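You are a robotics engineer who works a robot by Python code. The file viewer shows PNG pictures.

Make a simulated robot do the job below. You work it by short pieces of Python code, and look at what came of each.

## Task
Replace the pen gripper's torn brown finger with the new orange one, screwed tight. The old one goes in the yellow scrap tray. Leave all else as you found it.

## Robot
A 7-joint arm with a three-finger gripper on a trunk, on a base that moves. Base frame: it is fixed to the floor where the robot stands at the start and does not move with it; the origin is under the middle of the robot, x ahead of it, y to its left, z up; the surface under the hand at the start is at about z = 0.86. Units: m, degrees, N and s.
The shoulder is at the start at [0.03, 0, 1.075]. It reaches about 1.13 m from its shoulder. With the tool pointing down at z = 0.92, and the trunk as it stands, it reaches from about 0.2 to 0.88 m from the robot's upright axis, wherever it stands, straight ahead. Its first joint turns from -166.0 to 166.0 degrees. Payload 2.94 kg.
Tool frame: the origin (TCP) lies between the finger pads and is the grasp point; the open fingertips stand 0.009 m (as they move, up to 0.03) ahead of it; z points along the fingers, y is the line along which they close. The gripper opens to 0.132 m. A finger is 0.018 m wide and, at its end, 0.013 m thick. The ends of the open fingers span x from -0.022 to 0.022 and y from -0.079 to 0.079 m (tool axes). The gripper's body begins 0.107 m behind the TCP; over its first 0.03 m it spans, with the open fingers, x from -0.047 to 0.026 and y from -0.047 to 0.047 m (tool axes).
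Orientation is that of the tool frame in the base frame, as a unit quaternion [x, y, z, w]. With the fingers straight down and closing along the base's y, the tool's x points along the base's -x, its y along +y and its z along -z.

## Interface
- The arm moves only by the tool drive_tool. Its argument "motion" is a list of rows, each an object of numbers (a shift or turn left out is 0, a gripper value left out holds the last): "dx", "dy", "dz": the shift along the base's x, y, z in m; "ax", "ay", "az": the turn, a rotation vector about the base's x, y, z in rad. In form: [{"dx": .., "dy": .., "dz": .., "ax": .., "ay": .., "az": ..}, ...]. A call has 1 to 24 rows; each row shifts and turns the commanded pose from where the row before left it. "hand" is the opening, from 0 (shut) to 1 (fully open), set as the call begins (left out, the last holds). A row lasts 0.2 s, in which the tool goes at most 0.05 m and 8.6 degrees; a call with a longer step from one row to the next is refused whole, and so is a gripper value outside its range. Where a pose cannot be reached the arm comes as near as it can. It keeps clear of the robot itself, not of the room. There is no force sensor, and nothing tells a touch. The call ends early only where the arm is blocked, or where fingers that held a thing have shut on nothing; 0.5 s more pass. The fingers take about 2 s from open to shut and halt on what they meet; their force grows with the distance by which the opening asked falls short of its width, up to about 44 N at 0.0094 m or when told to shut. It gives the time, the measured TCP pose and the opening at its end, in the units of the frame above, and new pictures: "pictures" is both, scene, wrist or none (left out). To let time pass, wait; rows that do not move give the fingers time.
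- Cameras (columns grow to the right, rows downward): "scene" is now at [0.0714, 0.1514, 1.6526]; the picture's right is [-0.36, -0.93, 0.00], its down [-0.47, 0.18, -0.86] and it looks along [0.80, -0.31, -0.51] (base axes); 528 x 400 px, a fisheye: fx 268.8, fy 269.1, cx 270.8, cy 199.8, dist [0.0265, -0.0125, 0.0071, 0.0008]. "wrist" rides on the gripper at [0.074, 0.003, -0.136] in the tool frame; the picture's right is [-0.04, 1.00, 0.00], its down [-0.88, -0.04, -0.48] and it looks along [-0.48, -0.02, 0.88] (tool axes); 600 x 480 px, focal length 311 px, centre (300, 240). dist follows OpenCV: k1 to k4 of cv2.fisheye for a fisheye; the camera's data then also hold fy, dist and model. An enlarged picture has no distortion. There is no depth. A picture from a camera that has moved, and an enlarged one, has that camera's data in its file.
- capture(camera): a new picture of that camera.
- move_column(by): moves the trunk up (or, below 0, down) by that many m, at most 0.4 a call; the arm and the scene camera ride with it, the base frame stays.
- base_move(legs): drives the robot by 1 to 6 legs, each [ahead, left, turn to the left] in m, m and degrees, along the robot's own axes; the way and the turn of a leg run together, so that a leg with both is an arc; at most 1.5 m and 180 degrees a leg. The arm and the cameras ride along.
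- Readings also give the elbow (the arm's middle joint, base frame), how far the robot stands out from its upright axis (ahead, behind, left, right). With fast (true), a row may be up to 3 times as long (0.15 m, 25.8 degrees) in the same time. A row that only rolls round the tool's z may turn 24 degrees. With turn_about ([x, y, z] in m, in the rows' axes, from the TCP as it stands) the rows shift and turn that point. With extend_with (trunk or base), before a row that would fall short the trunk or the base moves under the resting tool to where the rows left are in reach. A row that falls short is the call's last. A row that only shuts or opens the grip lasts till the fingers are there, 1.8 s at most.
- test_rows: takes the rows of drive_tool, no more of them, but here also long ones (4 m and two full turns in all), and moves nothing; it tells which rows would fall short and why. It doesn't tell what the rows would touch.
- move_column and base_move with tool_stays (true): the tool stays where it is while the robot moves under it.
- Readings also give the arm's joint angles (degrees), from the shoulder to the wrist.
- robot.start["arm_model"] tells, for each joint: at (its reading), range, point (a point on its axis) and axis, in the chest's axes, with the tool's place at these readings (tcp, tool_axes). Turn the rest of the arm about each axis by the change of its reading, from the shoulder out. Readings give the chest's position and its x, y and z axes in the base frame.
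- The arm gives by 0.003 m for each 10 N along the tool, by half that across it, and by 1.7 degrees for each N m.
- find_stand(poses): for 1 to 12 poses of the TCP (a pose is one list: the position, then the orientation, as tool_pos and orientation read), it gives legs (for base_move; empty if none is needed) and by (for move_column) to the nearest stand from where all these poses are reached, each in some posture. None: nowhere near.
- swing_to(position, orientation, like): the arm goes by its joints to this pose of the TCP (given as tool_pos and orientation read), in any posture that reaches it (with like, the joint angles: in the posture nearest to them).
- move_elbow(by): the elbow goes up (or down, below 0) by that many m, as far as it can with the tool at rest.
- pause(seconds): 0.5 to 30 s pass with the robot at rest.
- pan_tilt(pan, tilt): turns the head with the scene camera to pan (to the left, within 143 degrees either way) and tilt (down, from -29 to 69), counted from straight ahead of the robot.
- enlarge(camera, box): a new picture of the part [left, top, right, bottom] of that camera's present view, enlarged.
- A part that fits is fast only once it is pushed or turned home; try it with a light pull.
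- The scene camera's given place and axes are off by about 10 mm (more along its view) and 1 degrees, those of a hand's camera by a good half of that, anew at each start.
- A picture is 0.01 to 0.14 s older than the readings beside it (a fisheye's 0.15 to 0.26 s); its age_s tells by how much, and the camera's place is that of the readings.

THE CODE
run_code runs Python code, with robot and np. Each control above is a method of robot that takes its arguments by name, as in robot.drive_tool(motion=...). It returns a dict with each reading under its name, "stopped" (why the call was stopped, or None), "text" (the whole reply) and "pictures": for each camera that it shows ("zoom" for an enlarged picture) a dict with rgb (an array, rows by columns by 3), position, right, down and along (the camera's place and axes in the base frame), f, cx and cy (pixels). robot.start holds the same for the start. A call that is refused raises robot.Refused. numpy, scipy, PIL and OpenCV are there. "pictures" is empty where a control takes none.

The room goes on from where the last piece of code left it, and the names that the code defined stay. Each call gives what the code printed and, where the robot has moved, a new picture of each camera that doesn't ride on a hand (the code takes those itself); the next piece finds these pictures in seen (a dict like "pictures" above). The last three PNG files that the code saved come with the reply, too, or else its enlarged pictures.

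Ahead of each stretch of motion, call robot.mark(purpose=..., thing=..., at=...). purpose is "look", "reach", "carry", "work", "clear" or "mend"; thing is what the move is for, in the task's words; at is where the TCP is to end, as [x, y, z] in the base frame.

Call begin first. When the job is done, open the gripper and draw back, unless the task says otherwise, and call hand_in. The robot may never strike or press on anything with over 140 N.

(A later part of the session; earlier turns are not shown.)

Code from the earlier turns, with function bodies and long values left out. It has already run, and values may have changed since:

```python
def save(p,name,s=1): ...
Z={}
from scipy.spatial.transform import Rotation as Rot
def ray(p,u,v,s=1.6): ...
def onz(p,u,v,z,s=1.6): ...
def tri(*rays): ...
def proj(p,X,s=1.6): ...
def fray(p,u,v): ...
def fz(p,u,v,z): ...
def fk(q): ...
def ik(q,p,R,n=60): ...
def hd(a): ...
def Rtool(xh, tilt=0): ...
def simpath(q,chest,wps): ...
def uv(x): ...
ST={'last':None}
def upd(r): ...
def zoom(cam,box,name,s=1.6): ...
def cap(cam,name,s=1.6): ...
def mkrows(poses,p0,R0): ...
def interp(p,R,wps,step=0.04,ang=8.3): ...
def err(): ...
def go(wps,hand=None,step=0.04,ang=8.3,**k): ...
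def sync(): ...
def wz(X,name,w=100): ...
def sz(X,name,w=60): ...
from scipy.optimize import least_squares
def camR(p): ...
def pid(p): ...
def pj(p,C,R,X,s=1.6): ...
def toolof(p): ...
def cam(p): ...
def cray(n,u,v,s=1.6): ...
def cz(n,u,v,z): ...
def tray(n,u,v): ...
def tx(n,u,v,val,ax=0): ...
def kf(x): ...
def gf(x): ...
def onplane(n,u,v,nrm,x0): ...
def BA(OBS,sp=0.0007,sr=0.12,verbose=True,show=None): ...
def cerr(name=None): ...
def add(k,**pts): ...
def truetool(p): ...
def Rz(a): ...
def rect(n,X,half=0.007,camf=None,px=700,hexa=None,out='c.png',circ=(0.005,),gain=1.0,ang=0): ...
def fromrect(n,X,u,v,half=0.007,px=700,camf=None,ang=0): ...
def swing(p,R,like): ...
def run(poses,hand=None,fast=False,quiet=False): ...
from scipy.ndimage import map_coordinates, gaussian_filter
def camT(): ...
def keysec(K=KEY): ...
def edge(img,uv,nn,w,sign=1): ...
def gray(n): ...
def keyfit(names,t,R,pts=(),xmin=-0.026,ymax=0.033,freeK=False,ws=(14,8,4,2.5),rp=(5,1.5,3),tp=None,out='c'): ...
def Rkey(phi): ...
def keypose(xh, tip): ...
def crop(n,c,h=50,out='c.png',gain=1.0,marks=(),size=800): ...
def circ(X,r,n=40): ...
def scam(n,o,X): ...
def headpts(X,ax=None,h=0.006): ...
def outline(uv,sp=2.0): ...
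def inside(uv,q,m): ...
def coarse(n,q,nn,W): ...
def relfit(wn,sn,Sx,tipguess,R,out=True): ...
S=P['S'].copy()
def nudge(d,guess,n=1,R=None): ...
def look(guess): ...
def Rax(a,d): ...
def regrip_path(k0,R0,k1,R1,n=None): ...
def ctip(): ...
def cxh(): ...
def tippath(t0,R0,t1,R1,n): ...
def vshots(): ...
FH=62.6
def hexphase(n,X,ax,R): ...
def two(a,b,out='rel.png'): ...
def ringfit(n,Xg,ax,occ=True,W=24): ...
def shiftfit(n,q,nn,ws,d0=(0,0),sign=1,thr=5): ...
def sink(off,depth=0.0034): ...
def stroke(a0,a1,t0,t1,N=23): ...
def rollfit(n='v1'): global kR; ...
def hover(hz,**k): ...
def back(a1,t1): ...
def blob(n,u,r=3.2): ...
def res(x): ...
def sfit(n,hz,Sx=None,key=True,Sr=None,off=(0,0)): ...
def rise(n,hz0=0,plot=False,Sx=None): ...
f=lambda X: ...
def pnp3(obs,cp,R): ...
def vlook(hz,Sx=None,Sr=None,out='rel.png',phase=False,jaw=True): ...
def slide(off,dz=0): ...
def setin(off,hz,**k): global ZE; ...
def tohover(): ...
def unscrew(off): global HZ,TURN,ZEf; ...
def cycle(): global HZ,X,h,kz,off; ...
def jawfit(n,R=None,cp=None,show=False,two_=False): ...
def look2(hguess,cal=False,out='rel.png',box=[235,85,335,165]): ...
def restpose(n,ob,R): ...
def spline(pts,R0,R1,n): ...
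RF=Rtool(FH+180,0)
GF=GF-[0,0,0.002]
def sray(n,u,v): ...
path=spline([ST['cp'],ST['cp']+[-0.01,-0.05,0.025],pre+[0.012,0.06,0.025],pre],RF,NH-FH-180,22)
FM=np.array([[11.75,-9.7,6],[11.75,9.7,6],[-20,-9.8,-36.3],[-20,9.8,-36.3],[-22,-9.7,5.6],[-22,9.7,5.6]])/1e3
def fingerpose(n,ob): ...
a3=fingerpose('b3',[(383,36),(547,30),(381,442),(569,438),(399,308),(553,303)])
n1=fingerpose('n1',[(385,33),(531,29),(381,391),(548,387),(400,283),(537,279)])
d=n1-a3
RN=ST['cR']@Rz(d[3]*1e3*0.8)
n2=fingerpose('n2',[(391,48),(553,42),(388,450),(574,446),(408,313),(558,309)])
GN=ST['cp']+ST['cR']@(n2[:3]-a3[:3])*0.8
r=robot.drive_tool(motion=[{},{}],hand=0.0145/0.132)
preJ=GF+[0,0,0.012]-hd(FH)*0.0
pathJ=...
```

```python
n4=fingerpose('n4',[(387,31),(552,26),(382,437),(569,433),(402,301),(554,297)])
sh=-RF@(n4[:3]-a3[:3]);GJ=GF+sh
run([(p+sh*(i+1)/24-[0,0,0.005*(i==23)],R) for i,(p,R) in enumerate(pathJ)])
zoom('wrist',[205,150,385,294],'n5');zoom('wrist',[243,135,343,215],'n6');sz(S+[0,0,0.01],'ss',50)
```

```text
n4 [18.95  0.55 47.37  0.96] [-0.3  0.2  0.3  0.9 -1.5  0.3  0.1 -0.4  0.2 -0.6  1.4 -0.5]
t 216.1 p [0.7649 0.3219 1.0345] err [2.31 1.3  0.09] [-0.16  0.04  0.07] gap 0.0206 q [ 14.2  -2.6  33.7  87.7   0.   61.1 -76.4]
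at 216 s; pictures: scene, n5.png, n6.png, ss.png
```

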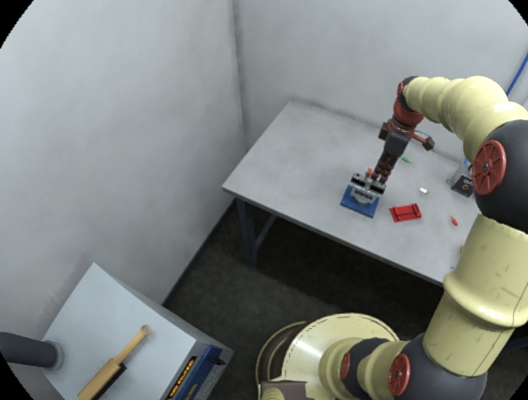

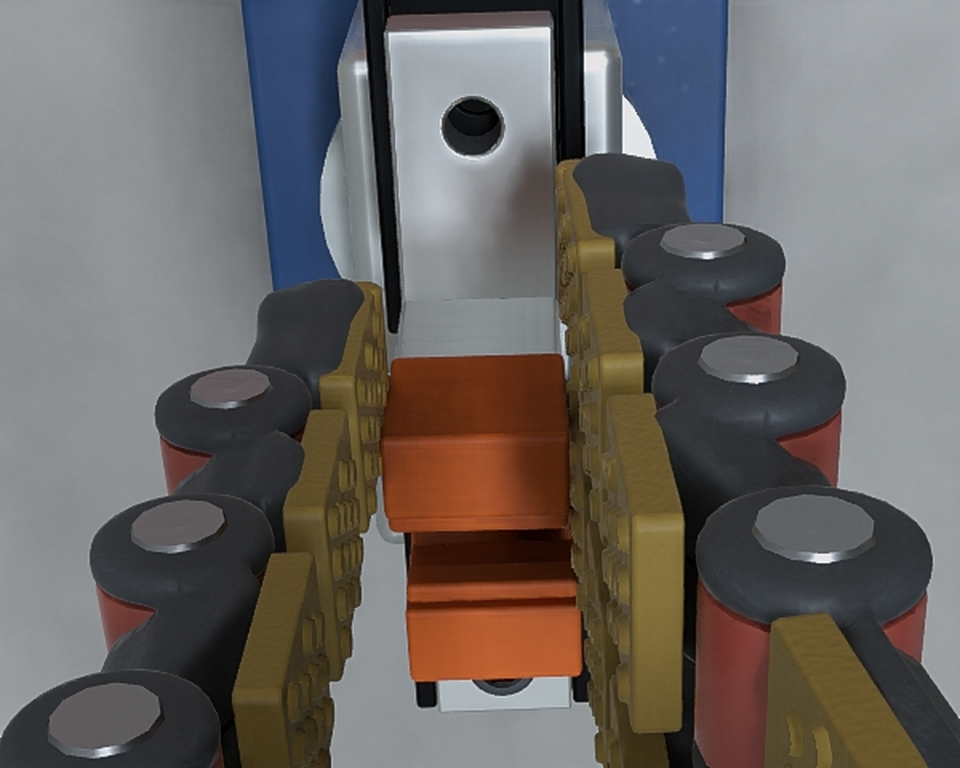

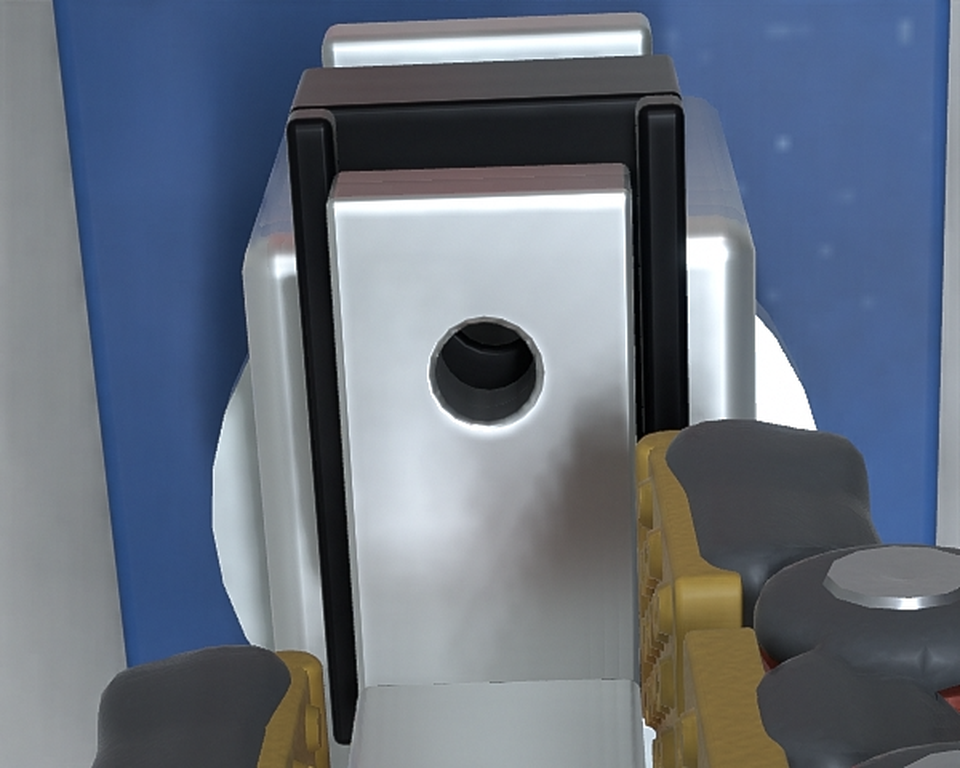

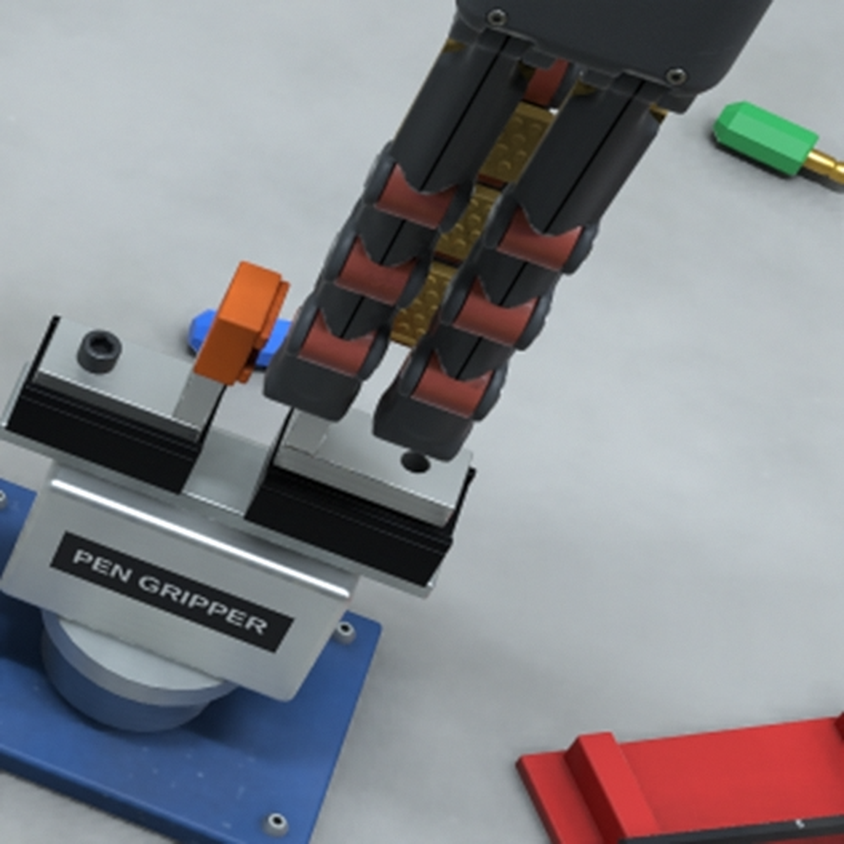

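View /workdir/runs/start0/n5.png

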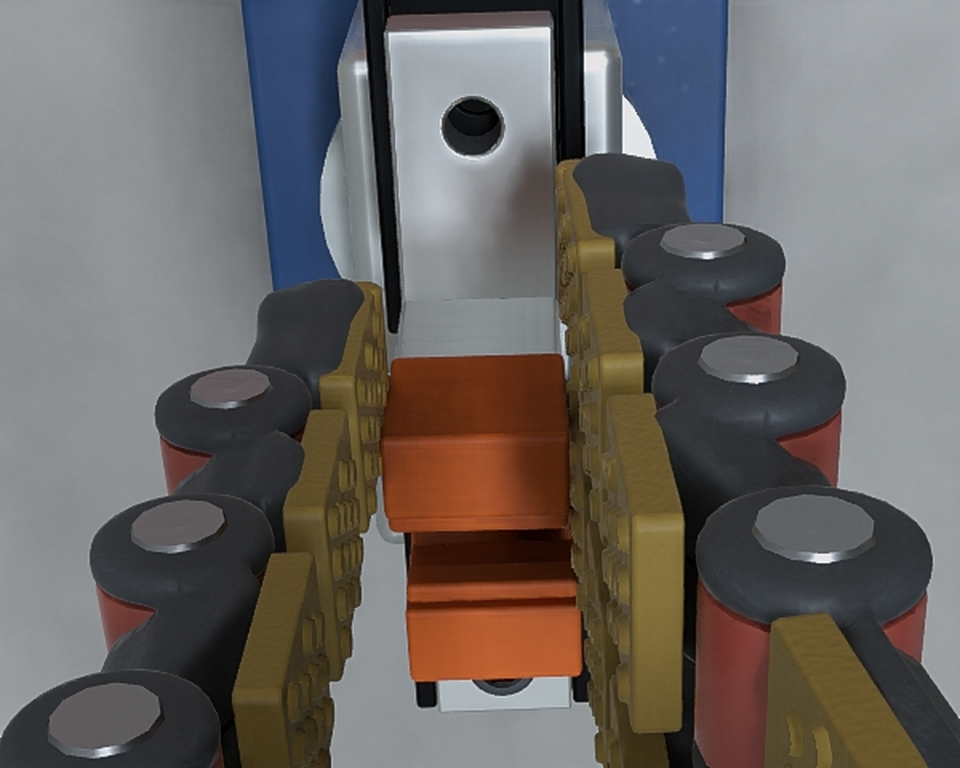

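View /workdir/runs/start0/b4.png

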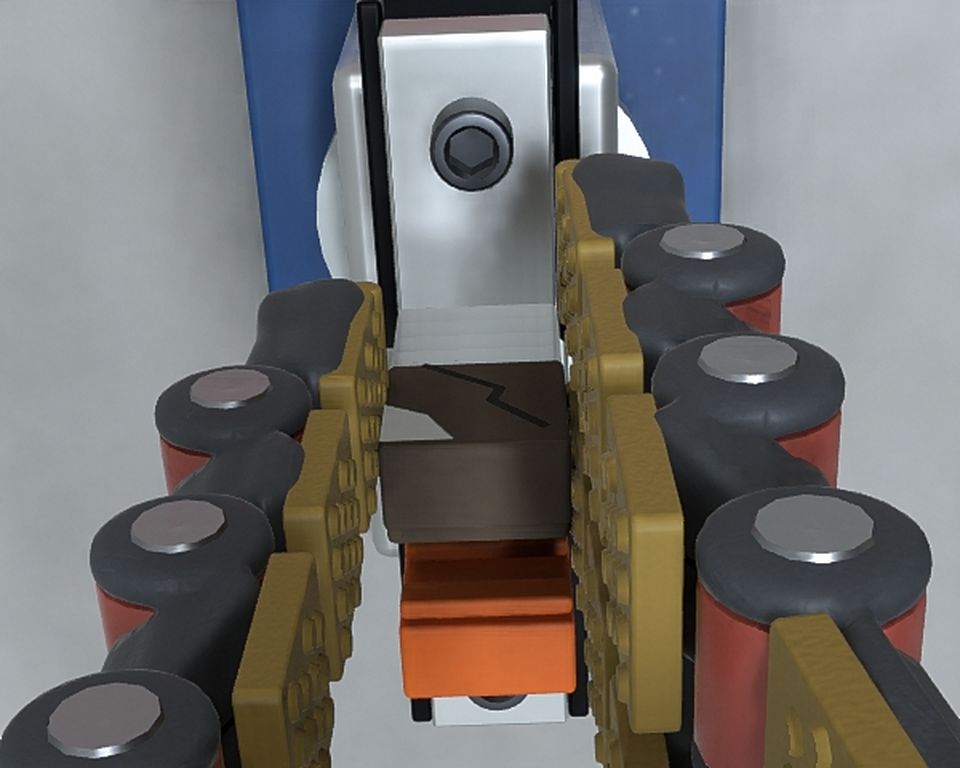

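View /workdir/runs/start0/b3.png

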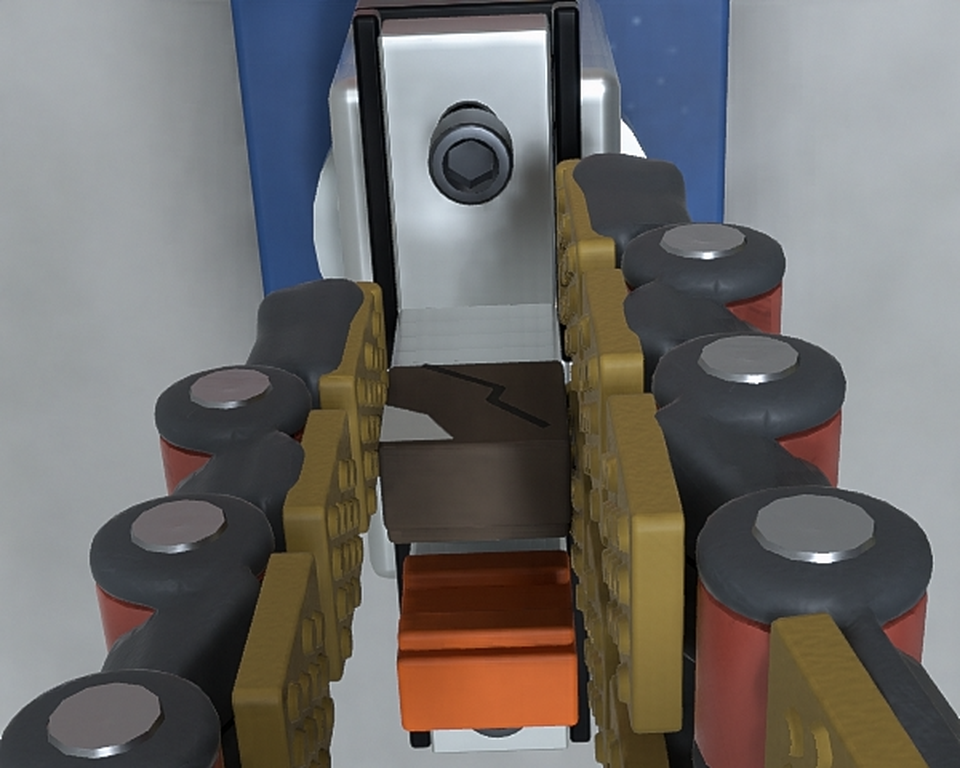

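```python
import inspect
import os
def lk(a,b,pts,guess,win=25):
    A=gray(a).astype('float32');B=gray(b).astype('float32');out=[]
    for (u,v,hw,hh),g in zip(pts,guess):
        u0=(u+.5)/1.6-.5;v0=(v+.5)/1.6-.5
        xx,yy=np.meshgrid(np.arange(-hw,hw+.1)/1.6,np.arange(-hh,hh+.1)/1.6);T=map_coordinates(gaussian_filter(A,0.8),[yy+v0,xx+u0],order=1);Bs=gaussian_filter(B,0.8)
        best=min(((np.std(map_coordinates(Bs,[yy+v0+dy,xx+u0+dx],order=1)-T),dx,dy) for dx in np.arange(-4,4.1)+g[0]/1.6 for dy in np.arange(-5,5.1)+g[1]/1.6))
        so=least_squares(lambda x:(map_coordinates(Bs,[yy+v0+x[1],xx+u0+x[0]],order=3,prefilter=False)*x[2]+x[3]-T).ravel(),[best[1]+1e-3,best[2]+1e-3,1,0.1],diff_step=None,loss='soft_l1',f_scale=5)
        out.append(so.x[:2]*1.6)
    return np.array(out)
PT=[(407,692,14,14),(570,688,10,14),(424,716,16,12),(572,714,12,12),(345,74,12,16),(606,64,14,16),(240,30,14,20),(264,250,14,20),(726,30,14,20),(725,200,12,15)]
d45=lk('b4','n5',PT,[(5,-14)]*len(PT));print(np.round(d45,2))
d43=lk('b4','b3',PT,[(-3,33),(2,33),(-1,27),(2,27),(-4,17),(3,17),(-6,0),(-6,0),(2,0),(2,0)]);print(np.round(d43,2))
print(Z['n5']['cx'],Z['b4']['cx'],Z['n5']['f'],Z['b4']['f'],Z['n5']['cy'],Z['b4']['cy'])
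for n in ('b3','b4','n5'):
    t,R=toolof(Z[n]);print(n,t*1e3,np.degrees(Rot.from_matrix(R@RF.T).as_rotvec()))
sz(S+[0,0,0.005]+0.02*hd(FH),'ss',60)
```

```text
[[  4.8  -16.57]
 [  5.13 -16.54]
 [  4.86 -14.15]
 [  4.37 -14.31]
 [  4.89 -13.41]
 [  4.63 -13.64]
 [  3.39  -7.54]
 [  3.46  -5.79]
 [  2.2    3.4 ]
 [  3.01 -10.76]]
[[-1.35 33.07]
 [ 2.01 32.82]
 [-1.08 26.78]
 [ 1.85 25.78]
 [-3.91 14.26]
 [ 1.79 13.77]
 [-6.04 -0.02]
 [-5.98 -1.62]
 [ 3.55  3.12]
 [ 3.5   4.86]]
316.7 316.7 1036.7 1036.7 300.0 300.0
b3 [ 763.3292  320.2489 1029.691 ] [-0.2067  0.1206 -0.0147]
b4 [ 763.8293  321.6557 1034.5681] [-0.1566  0.0876 -0.034 ]
n5 [ 765.6595  321.7279 1036.1845] [-0.0975  0.0092  0.0157]
at 216 s; pictures: ss.png
```

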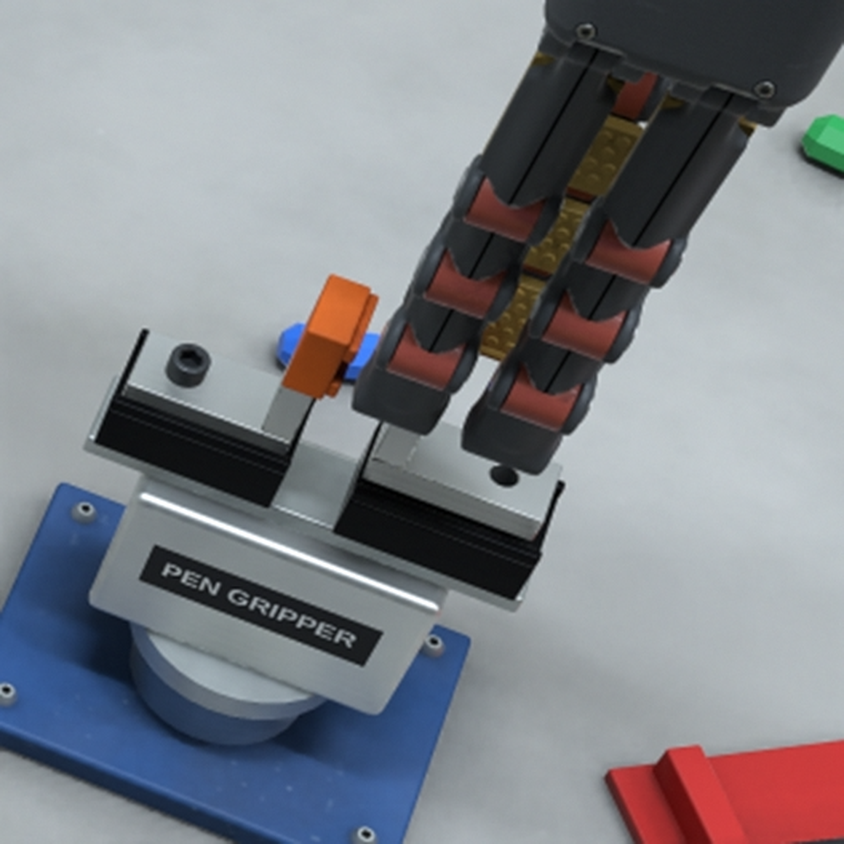

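```python
C_,Rc_=camT()
# tool z of each feature in b4 (screw-top S at z = 46.84+7)
zS=0.0468+0.007
zf=[zS-0.0365,zS-0.0365,zS+0.009,zS+0.009,zS+0.026,zS+0.026,zS+0.113,zS+0.113,zS+0.113,zS+0.113]
XF=np.array([tx('b4',p[0],p[1],z,2) for p,z in zip(PT,zf)])
def solve6(d,n='b4',rs=0.1):
    W=np.ones((len(PT),2));W[6:,1]=0
    def r(x):
        X=(XF-[0.0185,0,zS])@Rot.from_rotvec(np.radians(x[3:])).as_matrix().T+[0.0185,0,zS]+x[:3]/1e3
        return np.r_[((pj(Z[n],C_,Rc_,X)-np.array(PT)[:,:2]-d)*W).ravel()/0.3,x[3:5]/rs,x[5]/0.5]
    so=least_squares(r,np.zeros(6));sd=np.sqrt(np.diag(np.linalg.inv(so.jac.T@so.jac)));print(np.round(so.x,2),np.round(sd,2),np.round(np.abs(so.fun).max()*.3,2));return so.x
x45=solve6(d45);x43=solve6(d43)
print(np.round(XF*1e3,1))
```

```text
[ 1.37  0.65  1.37 -0.    0.17 -0.04] [0.04 0.03 0.07 0.01 0.04 0.02] 0.86
[-0.18 -0.04 -6.19  0.1  -0.04 -0.04] [0.04 0.03 0.07 0.01 0.04 0.02] 1.19
[[-37.8  -9.7  17.3]
 [-38.1   9.5  17.3]
 [-75.2 -11.8  62.8]
 [-75.8  10.8  62.8]
 [ 19.1 -17.   79.8]
 [ 19.   18.1  79.8]
 [  5.4 -44.5 166.8]
 [-37.7 -44.9 166.8]
 [  1.6  45.3 166.8]
 [-31.3  45.8 166.8]]
at 216 s; pictures: none, as the robot has not moved
```

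```python
Rn=Rtool(242.6+0.55,0)
hole_now=ST['cp']+ST['cR']@np.array([18.95,0.55,47.37])/1e3
hole_goal=ST['cp']+ST['cR']@(np.array([18.53,0.18,46.84])+x45[:3]-x43[:3])/1e3
GS=hole_goal-Rn@np.array([18.95,0.55,47.37])/1e3;print(GS,GS-ST['cp'])
robot.mark(purpose='carry',thing='new orange finger, onto the jaw',at=list(map(float,GS)))
c=ST['cp'].copy();g=GS+[0,0,0.0036]
run([(c+(g-c)*[0.8,0.8,0.5],Rn),(g,Rn)])
zoom('wrist',[205,150,385,294],'n7');zoom('wrist',[243,135,343,215],'n8')
d=lk('b4','n7',PT,[(0,14),(0,14),(0,12),(0,12),(0,7),(0,7),(-3,0),(-3,0),(2,0),(2,0)]);x47=solve6(d);print(x47-x43)
```

```text
[0.7616 0.3198 1.0274] [-0.001  -0.0008 -0.007 ]
t 216.7 p [0.7632 0.3206 1.036 ] err [1.57 0.77 5.03] [-0.14 -0.22 -0.06] gap 0.0206 q [ 14.3  -2.7  33.8  87.8   0.1  60.8 -77.2]
[ 0.87 -0.22 -2.73 -0.9   1.87  0.4 ] [0.04 0.03 0.07 0.01 0.04 0.02] 15.69
[ 1.0464 -0.1821  3.4595 -1.0021  1.9056  0.4372]
at 217 s; pictures: scene, n7.png, n8.png
```

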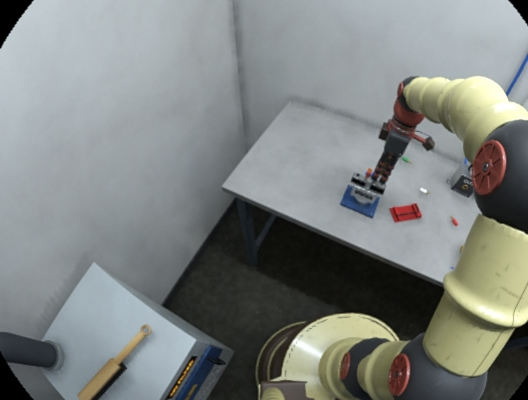

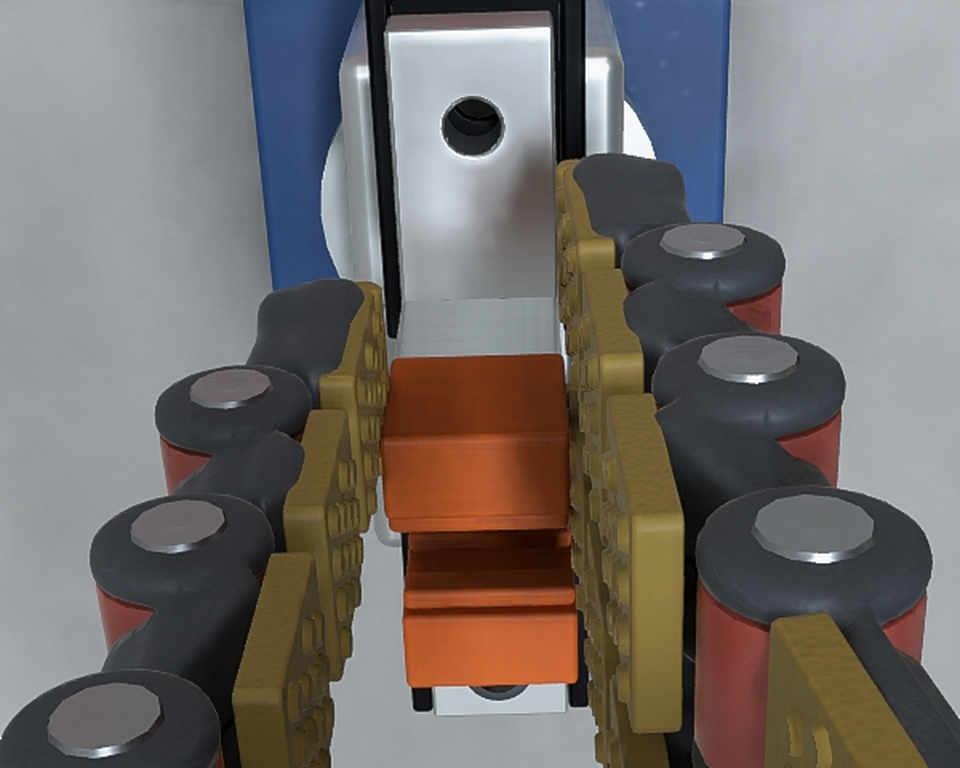

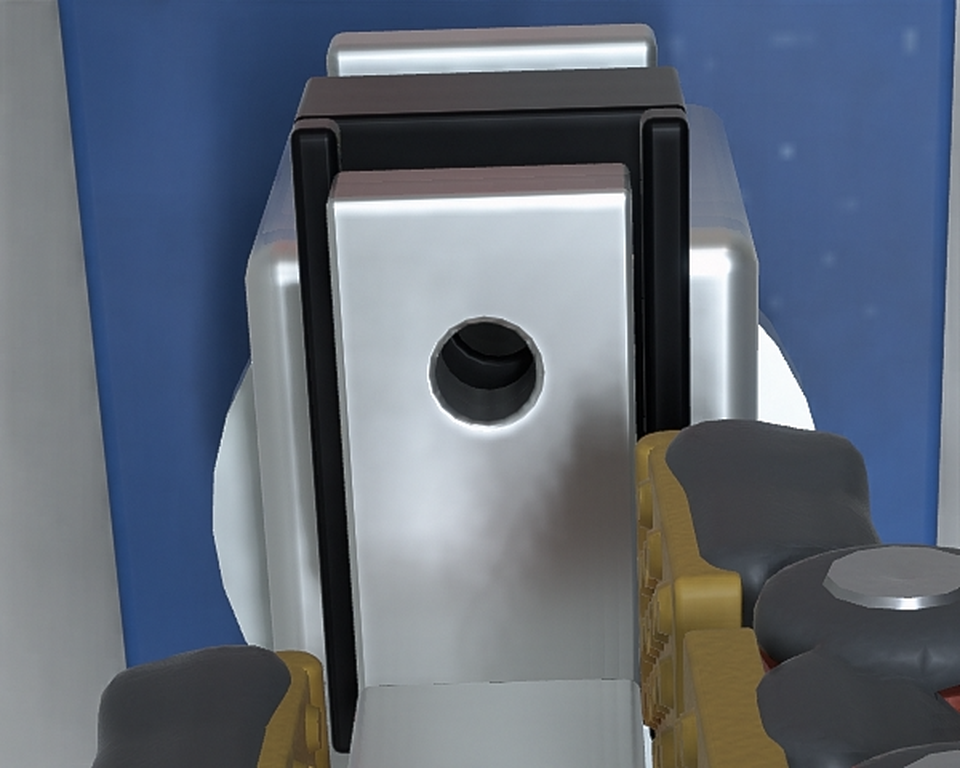

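```python
def jrel(n,g):
    zoom('wrist',[205,150,385,294],n)
    for it in range(2):
        X=XF+np.array(g[:3])/1e3;gs=pj(Z['b4'],C_,Rc_,X)-np.array(PT)[:,:2];gs[6:,1]=0
        g=solve6(lk('b4',n,PT,gs))
    h=np.array([18.53,0.18,46.84])+g[:3]-x43[:3]-[18.95,0.55,47.37];print('seat - hole (tool mm)',np.round(h,2),'yaw',round(g[5]-x43[5]-0.55,2));return h
h=jrel('n7',[0.8,0.3,0.8]);cerr('n7')
```

```text
[ 0.69  0.75  1.12 -0.21  0.22  0.41] [0.04 0.03 0.07 0.01 0.04 0.02] 1.06
[ 0.71  0.76  1.04 -0.21  0.24  0.41] [0.04 0.03 0.07 0.01 0.04 0.02] 0.71
seat - hole (tool mm) [0.47 0.43 6.7 ] yaw -0.1
cam-derived err [1.5  1.33 4.59] [-0.11 -0.13 -0.13]
at 217 s; pictures: n7.png
```

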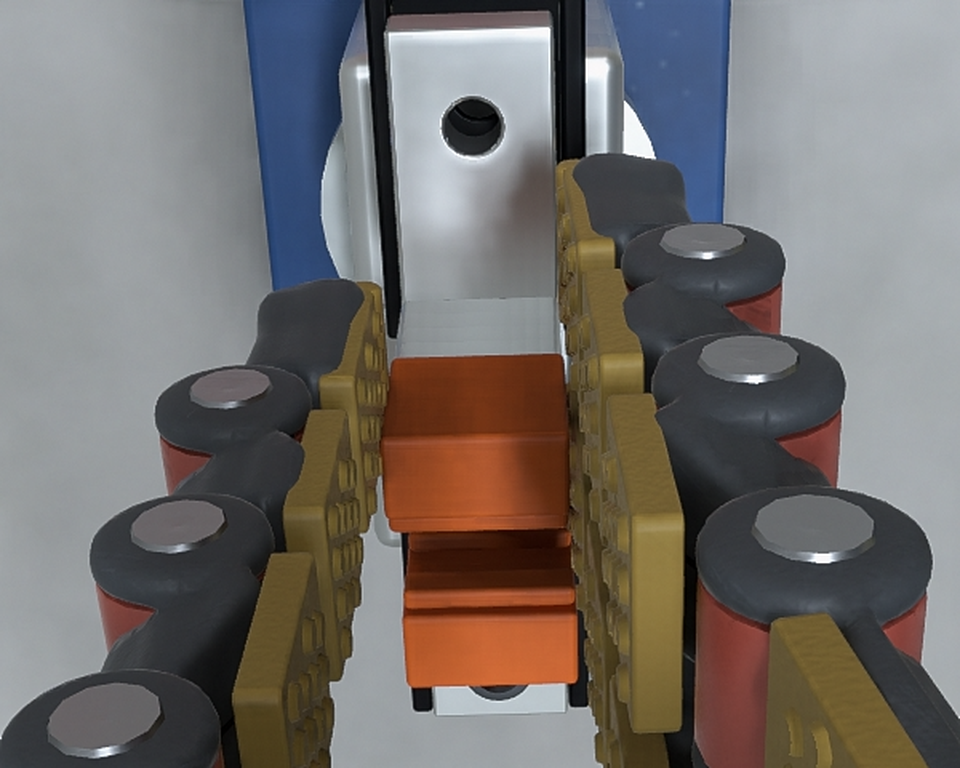

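```python
print(ST['last']['text'])
sz(S+[0,0,0.0]+0.012*hd(FH),'ss',34)
crop('ss',(Z['ss']['rgb'].shape[1]*0.8,Z['ss']['rgb'].shape[0]*0.8),int(Z['ss']['rgb'].shape[0]*0.78),'c.png',1.7,size=900);os.remove('ss.png')
```

```text
time: 216.7
tool_pos: [0.7632, 0.3206, 1.036]
orientation: [-0.523, 0.852, -0.002, 0.001]
finger_gap: 0.0206
joint angles: [14.3, -2.7, 33.8, 87.8, 0.1, 60.8, -77.2]
elbow: [0.3893, 0.4107, 1.4655]
joints allow a turn about the tool's z of: [250.0, -90.0]
trunk travel left (down, up): [-0.139, 0.401]
robot x, y, heading: [0.2226, 0.4516, 0.3]
stands out: [0.596, 0.291, 0.271, 0.27]
chest position: [0.2243, 0.4475, 1.0737]
chest axes: [[1.0, 0.0041, -0.0032], [-0.0041, 1.0, -0.0005], [0.0032, 0.0005, 1.0]]
head pan, tilt: [0.0, 56.0]
at 217 s; pictures: c.png
```

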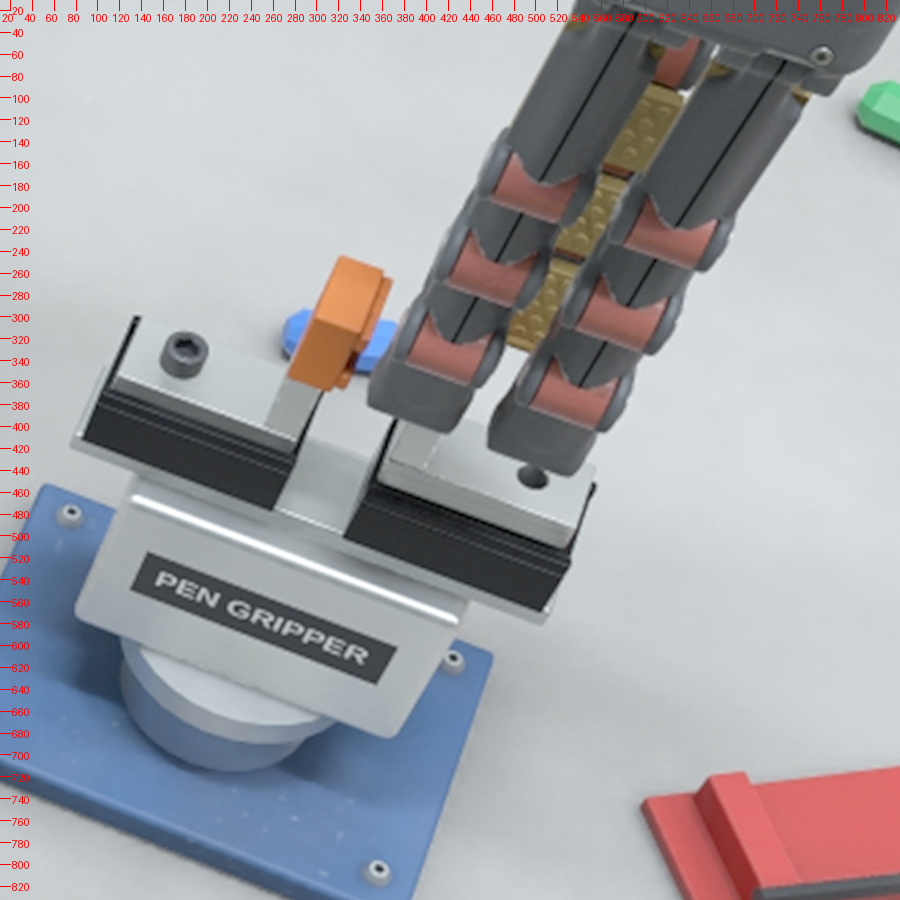

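```python
c=ST['cp'].copy();g=c+Rn@np.array([0.4,0.35,2.8])/1e3
run([(c+(g-c)*s,Rn) for s in (0.5,0.85,1)])
h=jrel('n7',[0.4,0.3,-2.5]);cerr('n7');zoom('wrist',[243,135,343,215],'n8')
```

```text
t 217.4 p [0.7628 0.3209 1.0358] err [1.66 1.27 7.63] [-0.23 -0.28 -0.06] gap 0.0206 q [ 14.2  -2.7  33.8  87.8   0.   60.7 -77. ]
[ 0.7   0.49  0.87 -0.34  0.2   0.43] [0.04 0.03 0.07 0.01 0.04 0.02] 1.02
[ 0.72  0.52  0.87 -0.32  0.2   0.44] [0.04 0.03 0.07 0.01 0.04 0.02] 0.95
seat - hole (tool mm) [0.47 0.19 6.53] yaw -0.07
cam-derived err [1.7  1.85 7.06] [-0.18 -0.21 -0.13]
at 217 s; pictures: scene, n7.png, n8.png
```

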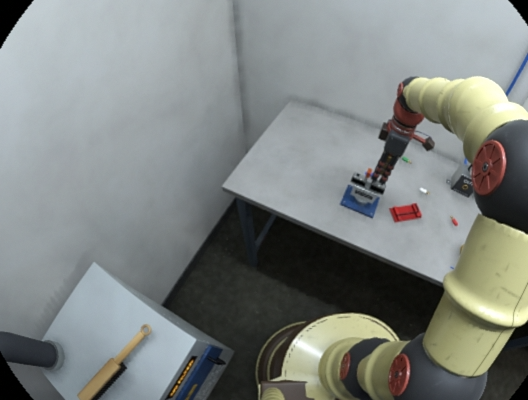

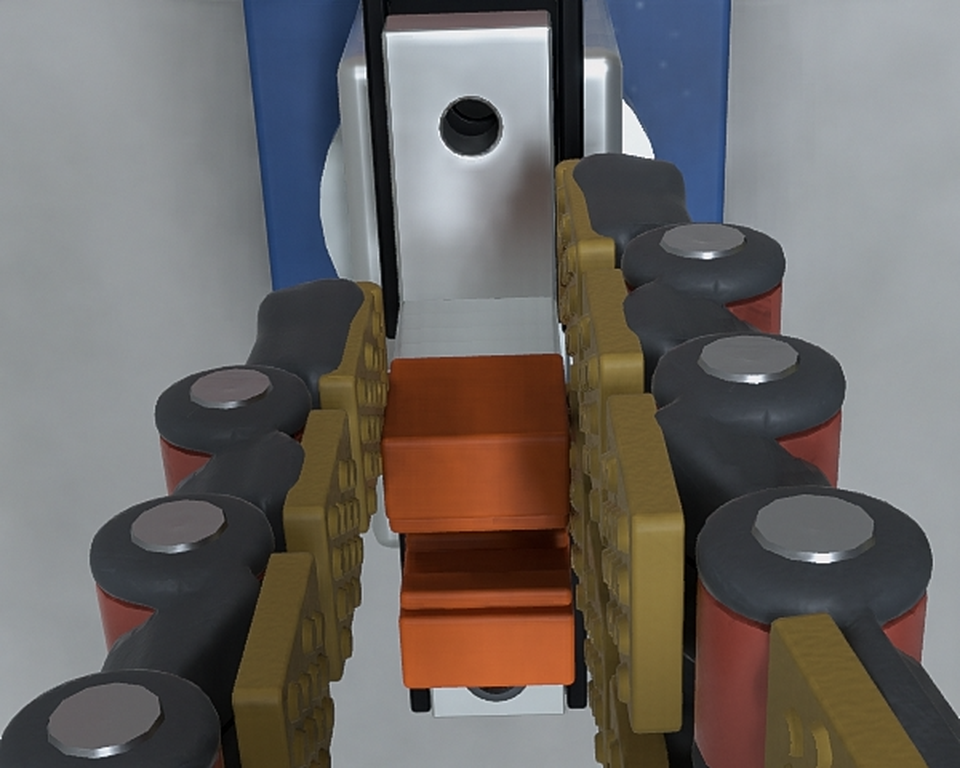

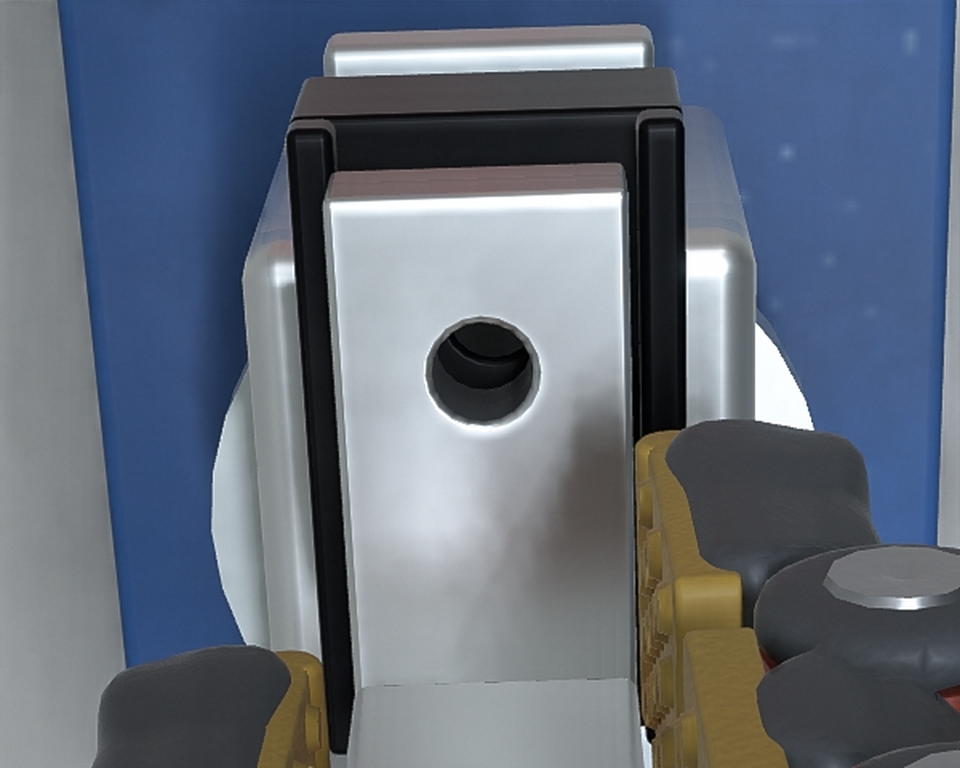

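```python
for n in ('b1','b2','b5','b6','n1','n2','n3','n4','jaw','j','nf0','nf1','f1','f2','f3','f4'):
    if n in Z: print(n,Z[n]['cam'],Z[n]['tp'],Z[n]['f'])
sz(S+[0,0,0.0]+0.012*hd(FH),'ss',60)
crop('ss',(440,460),150,'c.png',2.2,size=900);os.remove('ss.png')
```

```text
b1 wrist [0.7634 0.32   1.0588] 1036.7
b2 wrist [0.7613 0.321  1.0316] 1036.7
b5 wrist [ 0.5125 -0.0323  0.9218] 1036.7
b6 wrist [ 0.5114 -0.0317  0.954 ] 1555.1
n1 wrist [ 0.4442 -0.361   0.9506] 1036.7
n2 wrist [ 0.4437 -0.3564  0.9265] 1036.7
n3 wrist [ 0.4427 -0.3604  0.9245] 1036.7
n4 wrist [ 0.4418 -0.3603  0.9544] 1036.7
jaw scene [ 0.5297 -0.0439  0.9656] 1969.7
Traceback (most recent call last):
  File "code109", line 2, in <module>
    if n in Z: print(n,Z[n]['cam'],Z[n]['tp'],Z[n]['f'])
                       ~~~~^^^^^^^
KeyError: 'cam'
at 217 s; pictures: none, as the robot has not moved
```

View /workdir/runs/start0/jaw.png

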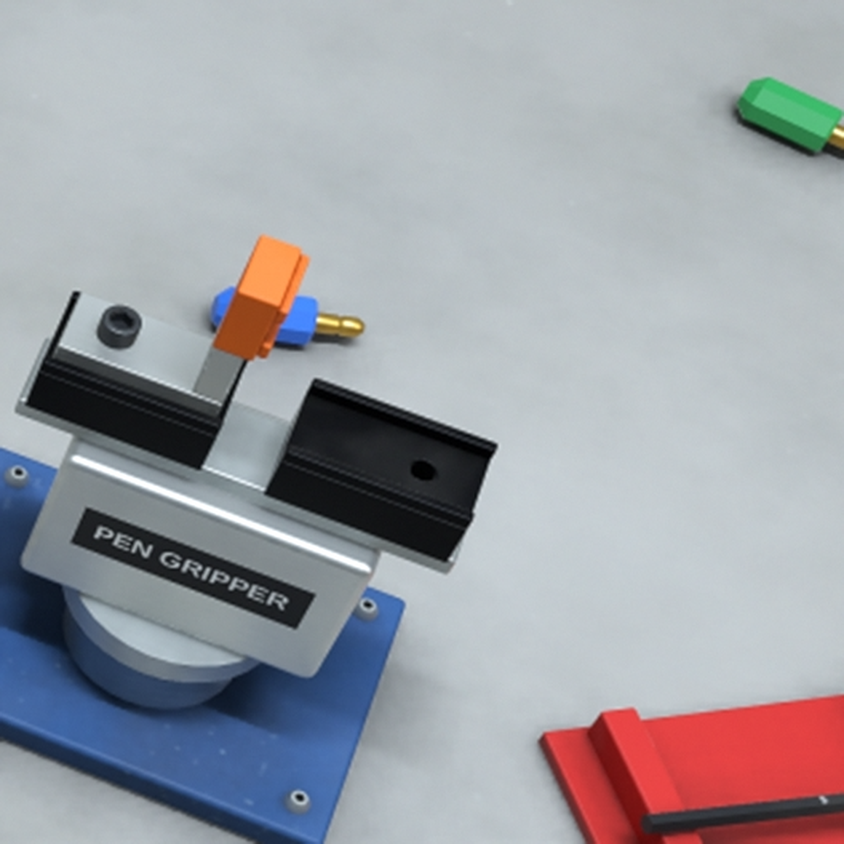

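View /workdir/runs/start0/b5.png

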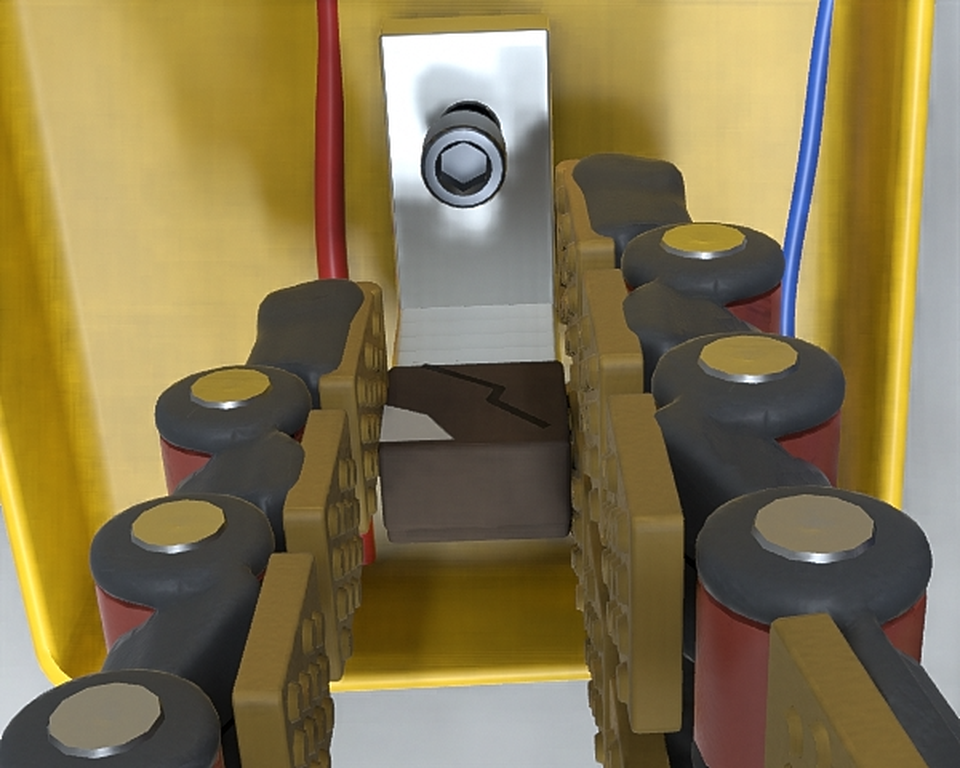

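```python
sz(S+[0,0,0.0]+0.012*hd(FH),'ss',60)
crop('ss',(430,440),140,'c.png',2.2,size=1000);os.remove('ss.png')
zoom('wrist',[243,200,343,280],'n9');cap('wrist','w')
```

```text
at 217 s; pictures: c.png, n9.png, w.png
```

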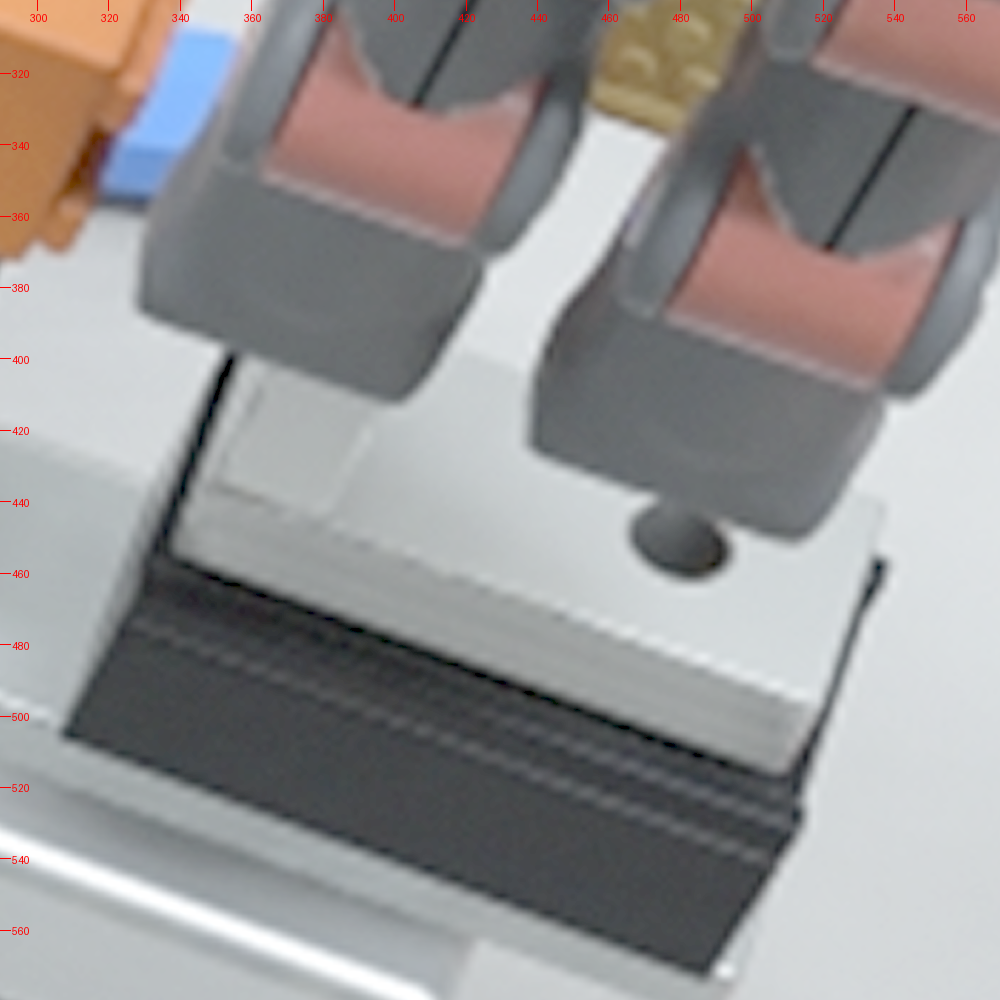

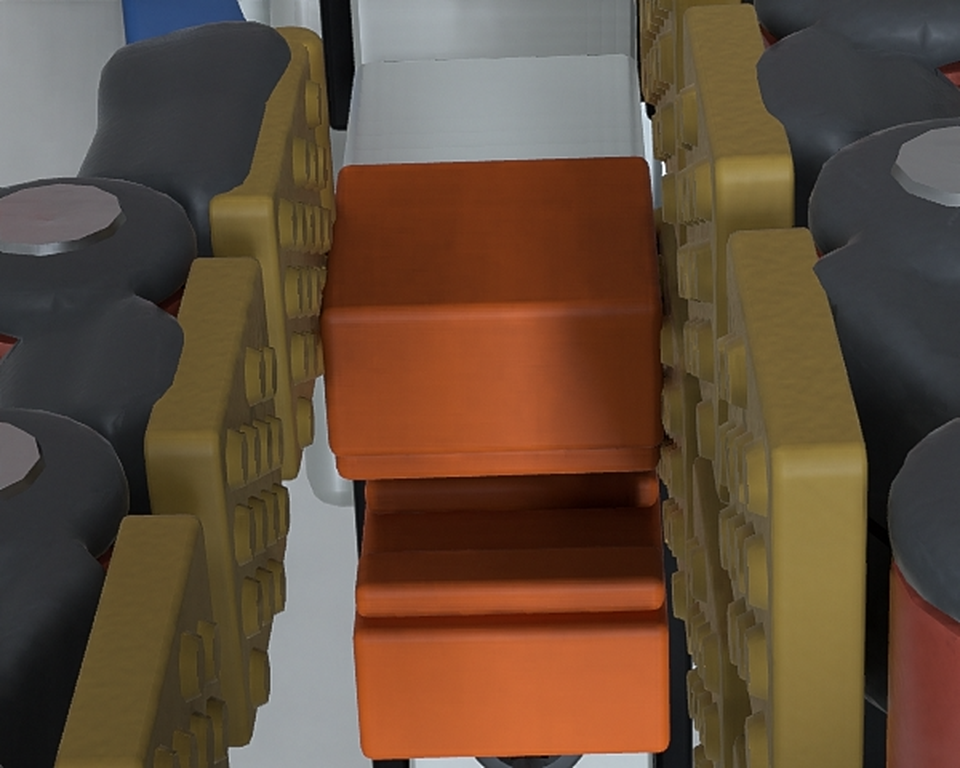

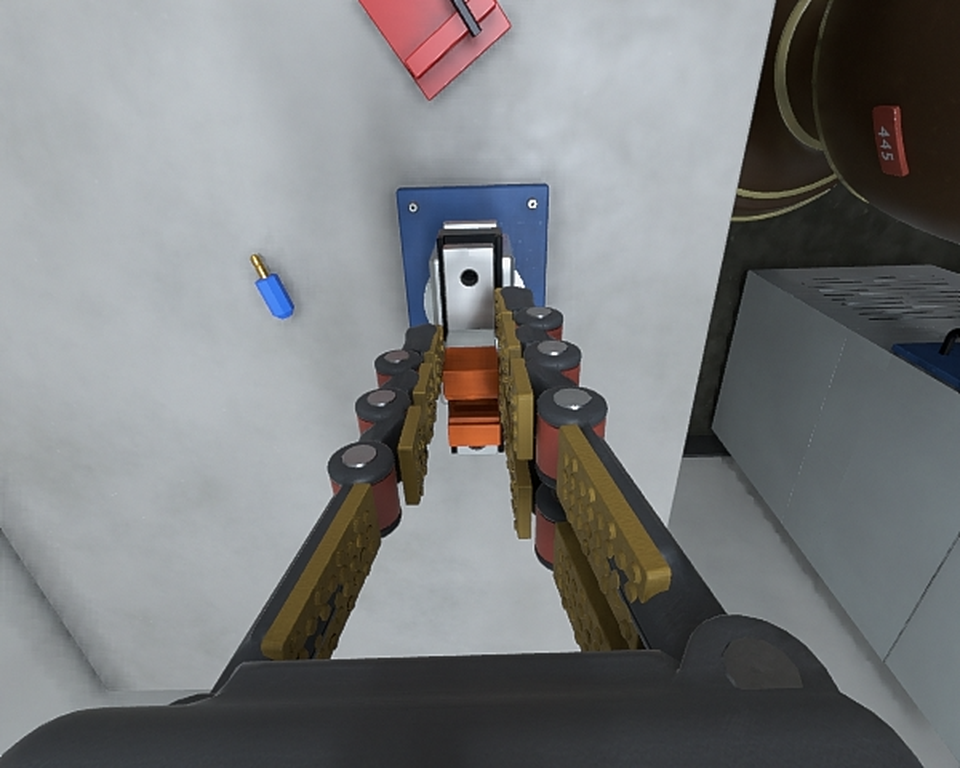

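```python
c=ST['cp'].copy();g=c+[0,0,0.0056]
run([(c+(g-c)*s,Rn) for s in (0.6,1)])
h=jrel('n7',[0.3,0.2,0.5]);cerr('n7');zoom('wrist',[243,135,343,215],'n8');crop('n8',(485,270),220,'c.png',2.0,size=900)
```

```text
t 218.0 p [0.763  0.3208 1.0359] err [1.86 1.17 2.13] [-0.2  -0.12 -0.06] gap 0.0206 q [ 14.2  -2.7  33.7  87.8   0.   60.9 -77. ]
[ 0.75  0.45  0.95 -0.13  0.14  0.41] [0.04 0.03 0.07 0.01 0.04 0.02] 1.17
[ 0.74  0.45  0.96 -0.1   0.14  0.4 ] [0.04 0.03 0.07 0.01 0.04 0.02] 1.31
seat - hole (tool mm) [0.5  0.12 6.63] yaw -0.11
cam-derived err [3.26 0.82 1.2 ] [-0.08 -0.1  -0.08]
at 218 s; pictures: scene, n7.png, n8.png, c.png
```

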